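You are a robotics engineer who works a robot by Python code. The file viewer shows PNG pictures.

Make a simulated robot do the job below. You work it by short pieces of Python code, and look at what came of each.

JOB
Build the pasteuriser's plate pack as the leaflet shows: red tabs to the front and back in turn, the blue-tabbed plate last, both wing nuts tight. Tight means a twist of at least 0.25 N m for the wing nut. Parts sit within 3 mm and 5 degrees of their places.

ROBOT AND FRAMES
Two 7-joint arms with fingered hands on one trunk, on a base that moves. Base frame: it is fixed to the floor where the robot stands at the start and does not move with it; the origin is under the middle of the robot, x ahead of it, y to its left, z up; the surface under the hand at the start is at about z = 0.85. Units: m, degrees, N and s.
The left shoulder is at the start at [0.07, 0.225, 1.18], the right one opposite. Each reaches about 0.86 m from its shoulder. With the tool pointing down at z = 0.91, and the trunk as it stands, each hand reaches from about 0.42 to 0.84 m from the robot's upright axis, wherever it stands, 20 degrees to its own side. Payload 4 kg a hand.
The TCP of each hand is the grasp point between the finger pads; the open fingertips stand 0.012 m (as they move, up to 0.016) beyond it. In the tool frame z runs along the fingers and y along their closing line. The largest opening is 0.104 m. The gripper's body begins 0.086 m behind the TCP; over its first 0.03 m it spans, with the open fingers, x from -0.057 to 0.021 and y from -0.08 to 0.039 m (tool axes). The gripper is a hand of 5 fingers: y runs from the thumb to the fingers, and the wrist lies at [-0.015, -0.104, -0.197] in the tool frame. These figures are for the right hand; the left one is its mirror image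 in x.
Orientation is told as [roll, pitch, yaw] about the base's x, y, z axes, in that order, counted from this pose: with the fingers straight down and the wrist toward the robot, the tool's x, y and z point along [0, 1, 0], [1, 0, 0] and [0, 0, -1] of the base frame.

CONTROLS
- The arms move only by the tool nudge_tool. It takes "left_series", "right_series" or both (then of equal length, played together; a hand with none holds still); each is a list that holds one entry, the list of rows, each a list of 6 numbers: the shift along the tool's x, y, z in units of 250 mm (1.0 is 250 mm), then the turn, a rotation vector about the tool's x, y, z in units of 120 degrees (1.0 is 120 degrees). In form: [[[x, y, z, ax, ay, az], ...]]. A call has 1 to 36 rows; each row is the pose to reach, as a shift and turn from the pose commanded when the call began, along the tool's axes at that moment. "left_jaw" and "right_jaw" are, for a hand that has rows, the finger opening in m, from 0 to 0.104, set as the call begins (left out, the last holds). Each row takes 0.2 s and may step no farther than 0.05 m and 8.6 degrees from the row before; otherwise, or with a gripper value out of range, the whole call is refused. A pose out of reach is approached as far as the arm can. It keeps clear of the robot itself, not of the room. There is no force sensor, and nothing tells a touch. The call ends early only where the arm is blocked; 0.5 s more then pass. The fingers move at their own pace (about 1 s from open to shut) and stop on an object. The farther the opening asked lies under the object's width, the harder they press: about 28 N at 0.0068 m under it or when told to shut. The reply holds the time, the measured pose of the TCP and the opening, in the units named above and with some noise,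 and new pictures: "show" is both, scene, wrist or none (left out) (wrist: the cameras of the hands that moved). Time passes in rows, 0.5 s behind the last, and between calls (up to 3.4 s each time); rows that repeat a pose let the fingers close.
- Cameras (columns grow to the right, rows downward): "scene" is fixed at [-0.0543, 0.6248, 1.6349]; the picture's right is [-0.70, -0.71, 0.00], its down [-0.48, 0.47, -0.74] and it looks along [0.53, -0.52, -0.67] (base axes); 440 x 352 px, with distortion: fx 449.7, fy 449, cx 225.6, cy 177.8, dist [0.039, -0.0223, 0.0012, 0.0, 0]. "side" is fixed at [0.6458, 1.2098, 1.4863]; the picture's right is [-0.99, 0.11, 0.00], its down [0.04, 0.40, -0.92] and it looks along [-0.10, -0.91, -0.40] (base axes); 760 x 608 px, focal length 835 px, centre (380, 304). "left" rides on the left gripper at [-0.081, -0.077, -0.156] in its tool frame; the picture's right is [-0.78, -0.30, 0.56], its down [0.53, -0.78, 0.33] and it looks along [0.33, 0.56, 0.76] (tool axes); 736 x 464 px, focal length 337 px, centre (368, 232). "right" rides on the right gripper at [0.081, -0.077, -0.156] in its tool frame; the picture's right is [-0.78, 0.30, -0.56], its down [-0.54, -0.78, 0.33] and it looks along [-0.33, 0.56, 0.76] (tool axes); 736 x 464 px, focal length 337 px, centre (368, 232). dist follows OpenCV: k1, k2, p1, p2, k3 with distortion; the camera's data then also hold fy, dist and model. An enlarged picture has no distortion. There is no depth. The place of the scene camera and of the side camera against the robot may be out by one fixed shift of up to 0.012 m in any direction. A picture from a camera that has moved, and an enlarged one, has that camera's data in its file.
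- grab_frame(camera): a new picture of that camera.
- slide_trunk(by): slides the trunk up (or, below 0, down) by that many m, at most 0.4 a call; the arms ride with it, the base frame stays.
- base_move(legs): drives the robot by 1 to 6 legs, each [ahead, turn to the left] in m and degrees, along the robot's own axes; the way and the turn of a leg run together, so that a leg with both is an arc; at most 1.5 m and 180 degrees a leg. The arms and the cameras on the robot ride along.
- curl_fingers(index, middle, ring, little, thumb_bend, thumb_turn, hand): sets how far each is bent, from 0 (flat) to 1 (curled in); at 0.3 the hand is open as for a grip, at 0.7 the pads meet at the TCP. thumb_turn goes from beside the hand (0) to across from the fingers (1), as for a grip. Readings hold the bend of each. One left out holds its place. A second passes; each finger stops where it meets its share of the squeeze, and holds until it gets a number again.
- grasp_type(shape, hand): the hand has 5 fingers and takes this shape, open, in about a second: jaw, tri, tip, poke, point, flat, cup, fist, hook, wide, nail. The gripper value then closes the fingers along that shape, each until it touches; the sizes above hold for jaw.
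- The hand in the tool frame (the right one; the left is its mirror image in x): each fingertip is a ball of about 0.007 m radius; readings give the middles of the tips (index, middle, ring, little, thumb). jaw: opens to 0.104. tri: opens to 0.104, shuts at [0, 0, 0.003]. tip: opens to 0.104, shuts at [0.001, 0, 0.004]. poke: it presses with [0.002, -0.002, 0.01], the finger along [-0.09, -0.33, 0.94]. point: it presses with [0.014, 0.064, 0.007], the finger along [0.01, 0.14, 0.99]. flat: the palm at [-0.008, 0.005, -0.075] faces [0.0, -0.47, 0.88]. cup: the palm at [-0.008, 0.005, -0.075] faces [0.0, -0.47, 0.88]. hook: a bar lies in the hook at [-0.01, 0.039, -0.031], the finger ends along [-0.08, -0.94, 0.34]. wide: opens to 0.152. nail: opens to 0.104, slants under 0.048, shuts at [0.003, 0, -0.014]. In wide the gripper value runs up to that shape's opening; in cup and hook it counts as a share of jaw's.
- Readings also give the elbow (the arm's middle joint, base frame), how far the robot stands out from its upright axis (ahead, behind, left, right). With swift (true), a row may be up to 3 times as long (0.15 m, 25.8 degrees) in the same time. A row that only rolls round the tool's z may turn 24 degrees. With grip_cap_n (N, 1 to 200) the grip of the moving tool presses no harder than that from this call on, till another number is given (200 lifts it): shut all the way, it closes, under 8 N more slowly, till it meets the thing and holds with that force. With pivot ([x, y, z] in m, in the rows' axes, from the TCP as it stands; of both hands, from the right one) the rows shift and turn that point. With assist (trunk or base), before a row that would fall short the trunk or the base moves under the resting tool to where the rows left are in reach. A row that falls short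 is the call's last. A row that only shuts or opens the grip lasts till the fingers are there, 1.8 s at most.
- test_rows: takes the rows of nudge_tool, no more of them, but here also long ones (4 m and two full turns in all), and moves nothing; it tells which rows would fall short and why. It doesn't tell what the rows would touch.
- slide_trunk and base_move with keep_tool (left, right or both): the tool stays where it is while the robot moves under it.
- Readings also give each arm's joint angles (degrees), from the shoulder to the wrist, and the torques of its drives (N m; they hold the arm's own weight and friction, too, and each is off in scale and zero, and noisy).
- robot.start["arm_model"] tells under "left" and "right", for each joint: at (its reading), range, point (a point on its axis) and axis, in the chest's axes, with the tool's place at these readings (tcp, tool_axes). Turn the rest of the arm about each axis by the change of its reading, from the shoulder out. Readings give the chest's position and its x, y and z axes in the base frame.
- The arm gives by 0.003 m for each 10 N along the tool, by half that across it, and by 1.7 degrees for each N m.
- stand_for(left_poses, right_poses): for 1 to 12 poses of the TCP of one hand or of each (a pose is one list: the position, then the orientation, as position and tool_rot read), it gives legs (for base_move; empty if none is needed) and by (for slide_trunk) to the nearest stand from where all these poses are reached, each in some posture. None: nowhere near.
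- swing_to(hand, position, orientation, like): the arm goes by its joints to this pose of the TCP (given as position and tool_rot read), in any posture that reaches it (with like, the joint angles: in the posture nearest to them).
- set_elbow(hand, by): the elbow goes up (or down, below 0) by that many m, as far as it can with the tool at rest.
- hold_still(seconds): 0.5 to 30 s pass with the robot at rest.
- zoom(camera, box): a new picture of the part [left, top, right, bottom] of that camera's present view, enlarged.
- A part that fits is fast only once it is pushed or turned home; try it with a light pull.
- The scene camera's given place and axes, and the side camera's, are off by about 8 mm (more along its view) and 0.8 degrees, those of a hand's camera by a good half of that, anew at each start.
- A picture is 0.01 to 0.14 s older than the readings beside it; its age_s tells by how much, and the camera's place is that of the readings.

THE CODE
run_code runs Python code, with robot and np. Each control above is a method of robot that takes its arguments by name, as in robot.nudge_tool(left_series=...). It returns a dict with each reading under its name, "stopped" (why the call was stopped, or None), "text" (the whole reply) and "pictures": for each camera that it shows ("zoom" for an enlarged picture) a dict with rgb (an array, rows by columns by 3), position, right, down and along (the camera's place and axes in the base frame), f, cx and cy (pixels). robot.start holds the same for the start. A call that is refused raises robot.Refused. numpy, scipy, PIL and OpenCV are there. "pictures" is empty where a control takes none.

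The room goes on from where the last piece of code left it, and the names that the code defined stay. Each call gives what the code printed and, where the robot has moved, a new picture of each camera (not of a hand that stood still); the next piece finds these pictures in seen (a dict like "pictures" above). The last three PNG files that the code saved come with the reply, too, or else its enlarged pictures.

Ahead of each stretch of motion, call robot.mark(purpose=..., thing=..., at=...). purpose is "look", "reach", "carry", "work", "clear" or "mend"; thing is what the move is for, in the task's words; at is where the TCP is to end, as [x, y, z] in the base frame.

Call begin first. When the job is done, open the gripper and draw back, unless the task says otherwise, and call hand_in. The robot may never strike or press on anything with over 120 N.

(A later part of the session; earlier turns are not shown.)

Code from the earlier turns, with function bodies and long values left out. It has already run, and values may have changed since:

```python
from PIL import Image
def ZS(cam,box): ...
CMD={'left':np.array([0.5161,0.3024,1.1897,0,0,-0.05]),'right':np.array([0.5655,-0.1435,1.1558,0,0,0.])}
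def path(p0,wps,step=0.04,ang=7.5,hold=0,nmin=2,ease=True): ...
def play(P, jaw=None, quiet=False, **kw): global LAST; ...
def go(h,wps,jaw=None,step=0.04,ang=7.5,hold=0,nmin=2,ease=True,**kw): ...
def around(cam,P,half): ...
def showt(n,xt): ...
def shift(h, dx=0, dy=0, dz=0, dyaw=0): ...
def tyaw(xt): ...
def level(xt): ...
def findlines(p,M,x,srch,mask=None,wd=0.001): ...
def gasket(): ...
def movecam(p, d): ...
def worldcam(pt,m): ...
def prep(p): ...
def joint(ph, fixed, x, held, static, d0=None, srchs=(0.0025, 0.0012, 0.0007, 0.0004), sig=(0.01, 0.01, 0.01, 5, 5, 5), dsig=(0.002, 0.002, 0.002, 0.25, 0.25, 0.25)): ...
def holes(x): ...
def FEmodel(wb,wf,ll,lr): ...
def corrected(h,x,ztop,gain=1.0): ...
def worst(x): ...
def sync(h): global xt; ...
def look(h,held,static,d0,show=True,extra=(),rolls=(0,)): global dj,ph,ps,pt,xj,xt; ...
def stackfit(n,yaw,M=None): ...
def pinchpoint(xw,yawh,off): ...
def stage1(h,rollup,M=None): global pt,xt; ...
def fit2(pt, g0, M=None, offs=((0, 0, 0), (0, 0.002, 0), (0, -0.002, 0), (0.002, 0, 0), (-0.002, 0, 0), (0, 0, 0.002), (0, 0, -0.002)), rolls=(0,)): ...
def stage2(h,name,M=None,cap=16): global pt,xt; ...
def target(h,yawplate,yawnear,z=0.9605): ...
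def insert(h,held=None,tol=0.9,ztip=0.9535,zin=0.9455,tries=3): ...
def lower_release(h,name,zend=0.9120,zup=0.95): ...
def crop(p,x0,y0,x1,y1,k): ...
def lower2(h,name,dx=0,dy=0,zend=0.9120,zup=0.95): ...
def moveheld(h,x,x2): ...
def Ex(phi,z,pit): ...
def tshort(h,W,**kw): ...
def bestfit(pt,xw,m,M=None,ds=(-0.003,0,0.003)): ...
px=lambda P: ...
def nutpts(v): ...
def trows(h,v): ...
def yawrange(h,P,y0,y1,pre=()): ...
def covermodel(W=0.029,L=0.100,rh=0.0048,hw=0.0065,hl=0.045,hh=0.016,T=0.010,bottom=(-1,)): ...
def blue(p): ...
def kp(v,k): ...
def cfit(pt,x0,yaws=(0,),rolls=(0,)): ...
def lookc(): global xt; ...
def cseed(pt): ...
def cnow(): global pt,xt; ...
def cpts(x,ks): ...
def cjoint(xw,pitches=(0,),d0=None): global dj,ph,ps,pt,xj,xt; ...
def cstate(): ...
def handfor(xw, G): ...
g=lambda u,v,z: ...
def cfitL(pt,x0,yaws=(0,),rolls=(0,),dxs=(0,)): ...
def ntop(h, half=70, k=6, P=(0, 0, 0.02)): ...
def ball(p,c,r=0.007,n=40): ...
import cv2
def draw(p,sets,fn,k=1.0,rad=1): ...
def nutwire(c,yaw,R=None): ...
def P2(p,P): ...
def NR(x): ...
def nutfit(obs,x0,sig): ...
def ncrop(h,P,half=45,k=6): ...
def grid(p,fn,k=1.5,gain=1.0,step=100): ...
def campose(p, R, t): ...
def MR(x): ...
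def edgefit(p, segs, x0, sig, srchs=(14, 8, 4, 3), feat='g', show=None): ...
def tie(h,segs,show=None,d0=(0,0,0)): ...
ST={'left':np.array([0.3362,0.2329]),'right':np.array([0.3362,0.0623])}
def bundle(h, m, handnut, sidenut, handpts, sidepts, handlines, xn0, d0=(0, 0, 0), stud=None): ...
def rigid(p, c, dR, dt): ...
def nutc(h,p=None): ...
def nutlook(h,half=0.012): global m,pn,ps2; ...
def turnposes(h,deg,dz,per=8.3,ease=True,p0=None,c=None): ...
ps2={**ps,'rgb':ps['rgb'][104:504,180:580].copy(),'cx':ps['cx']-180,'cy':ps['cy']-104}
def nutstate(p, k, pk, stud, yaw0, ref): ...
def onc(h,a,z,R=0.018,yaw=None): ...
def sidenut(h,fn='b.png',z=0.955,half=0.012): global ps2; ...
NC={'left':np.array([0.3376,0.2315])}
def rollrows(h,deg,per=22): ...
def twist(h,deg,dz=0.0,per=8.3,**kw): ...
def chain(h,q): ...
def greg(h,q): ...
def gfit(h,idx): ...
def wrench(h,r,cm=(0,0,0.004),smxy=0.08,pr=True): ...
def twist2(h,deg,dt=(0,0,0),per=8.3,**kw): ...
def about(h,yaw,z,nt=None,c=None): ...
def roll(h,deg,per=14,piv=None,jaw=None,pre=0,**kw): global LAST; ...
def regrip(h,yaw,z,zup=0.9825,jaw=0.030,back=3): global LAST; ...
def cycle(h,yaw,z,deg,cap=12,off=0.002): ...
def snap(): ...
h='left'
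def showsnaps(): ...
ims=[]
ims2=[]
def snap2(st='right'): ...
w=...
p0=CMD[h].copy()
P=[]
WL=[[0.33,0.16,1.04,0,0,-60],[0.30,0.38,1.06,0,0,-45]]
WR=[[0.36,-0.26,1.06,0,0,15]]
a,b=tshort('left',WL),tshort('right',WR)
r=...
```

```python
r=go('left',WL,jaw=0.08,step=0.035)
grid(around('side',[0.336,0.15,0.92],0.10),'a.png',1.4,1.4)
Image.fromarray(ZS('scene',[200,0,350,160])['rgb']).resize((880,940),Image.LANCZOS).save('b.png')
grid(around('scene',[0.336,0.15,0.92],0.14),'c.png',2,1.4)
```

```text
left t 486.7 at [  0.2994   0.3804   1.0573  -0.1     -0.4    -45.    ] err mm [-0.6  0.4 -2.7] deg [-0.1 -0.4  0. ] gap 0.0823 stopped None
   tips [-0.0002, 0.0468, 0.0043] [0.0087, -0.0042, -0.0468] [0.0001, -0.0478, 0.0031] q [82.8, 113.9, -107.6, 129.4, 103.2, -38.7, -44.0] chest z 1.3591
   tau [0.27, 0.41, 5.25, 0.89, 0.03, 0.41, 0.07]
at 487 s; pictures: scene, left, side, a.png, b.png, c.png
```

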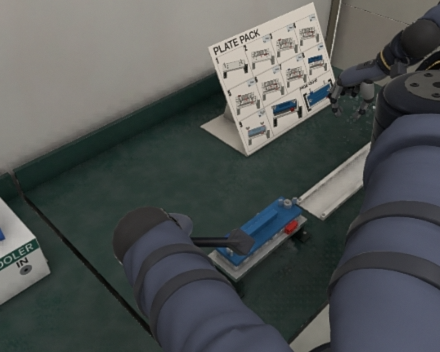

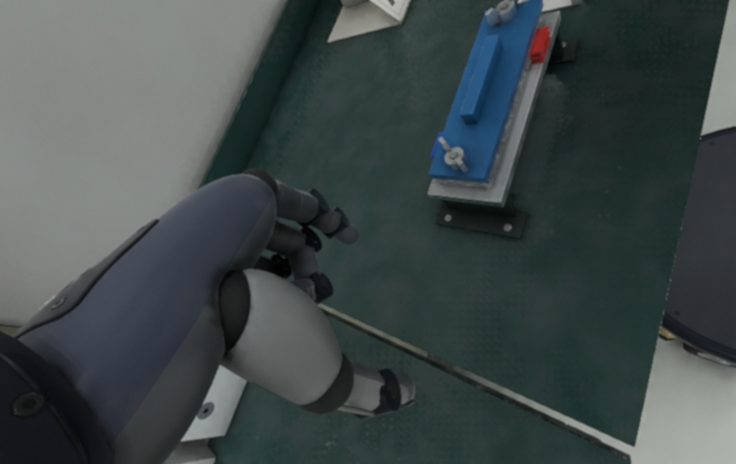

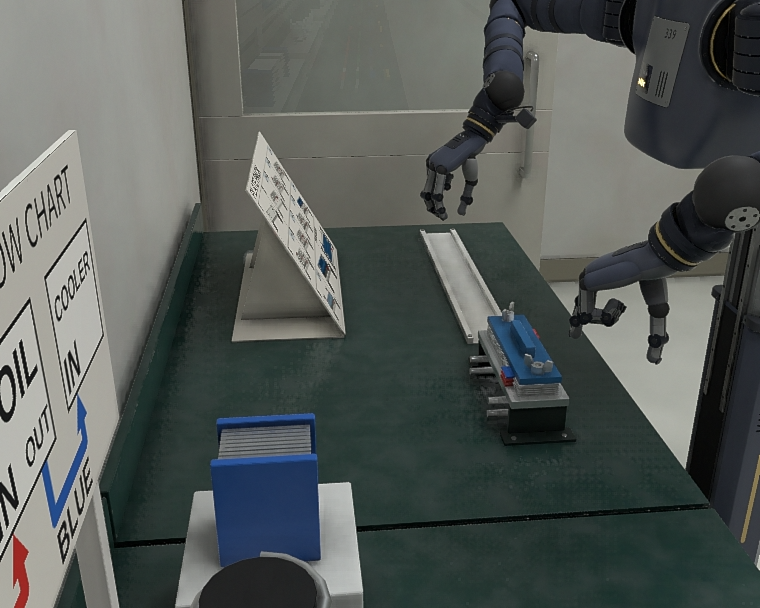

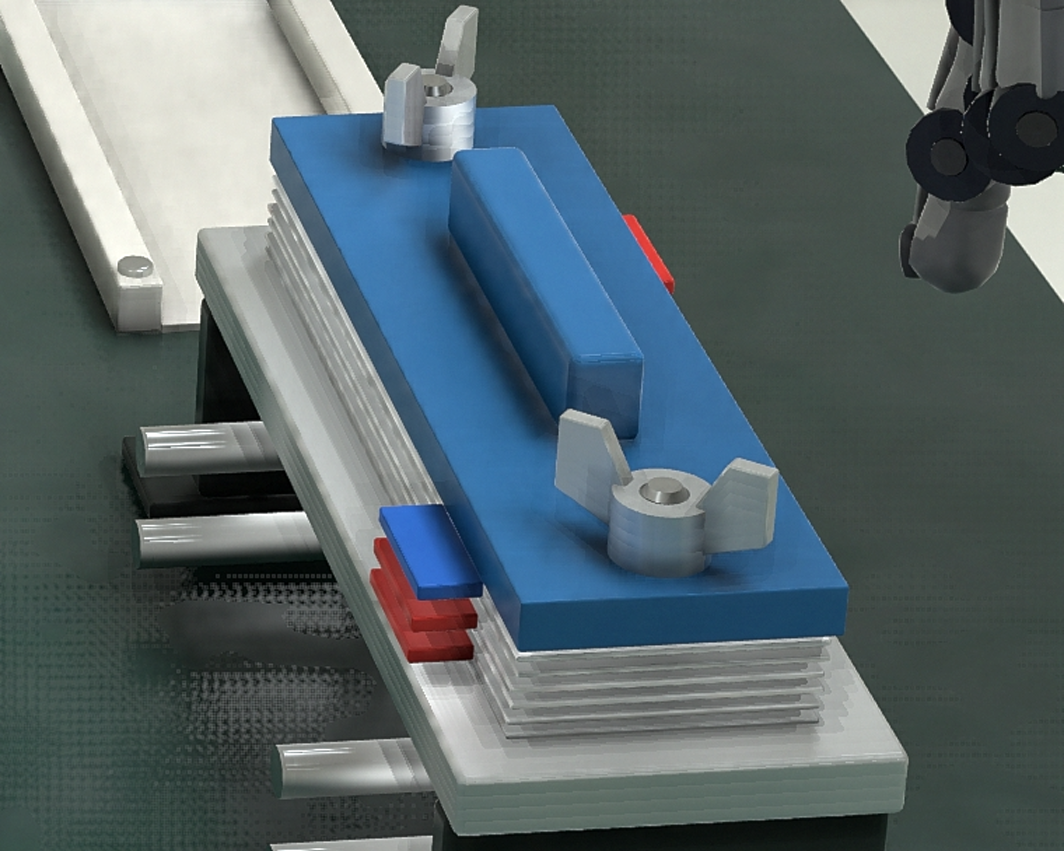

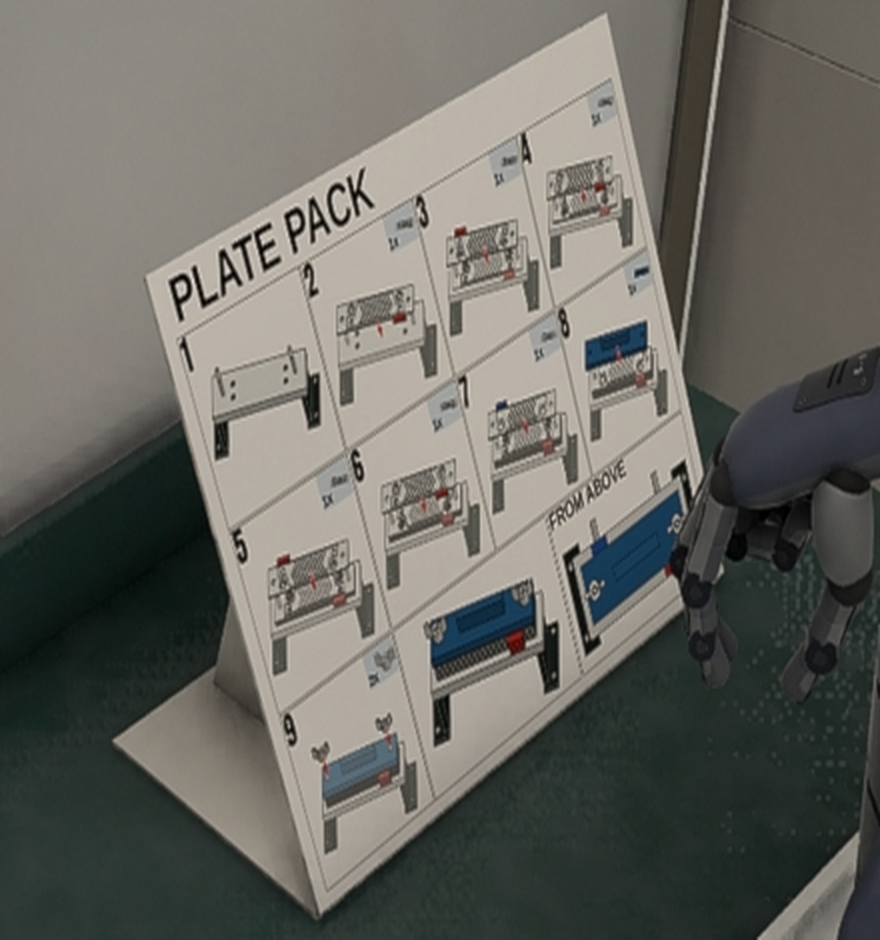

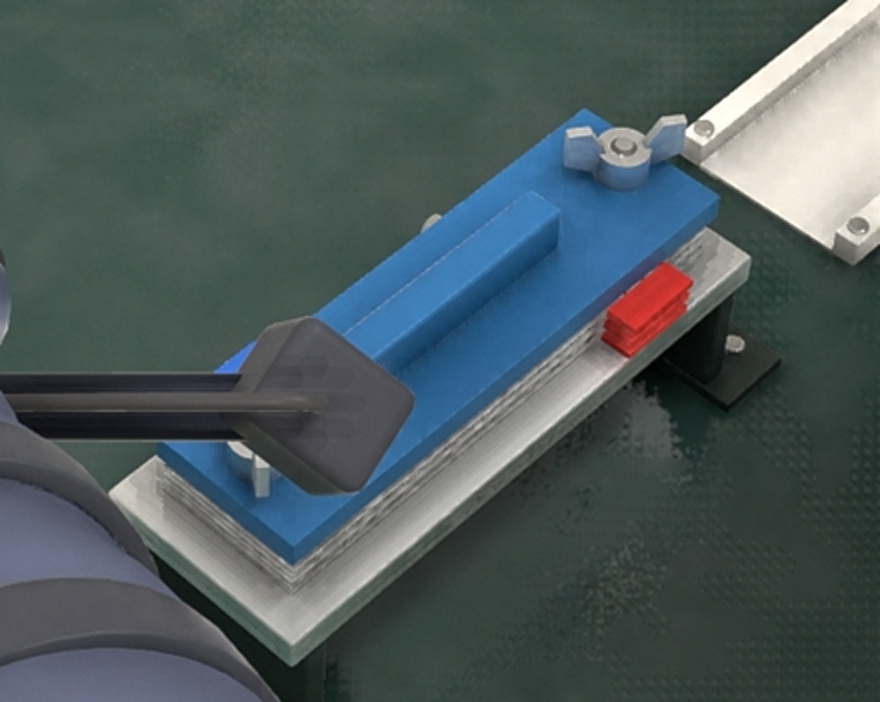

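Request:
hand_in()

```text
Handed in.
```

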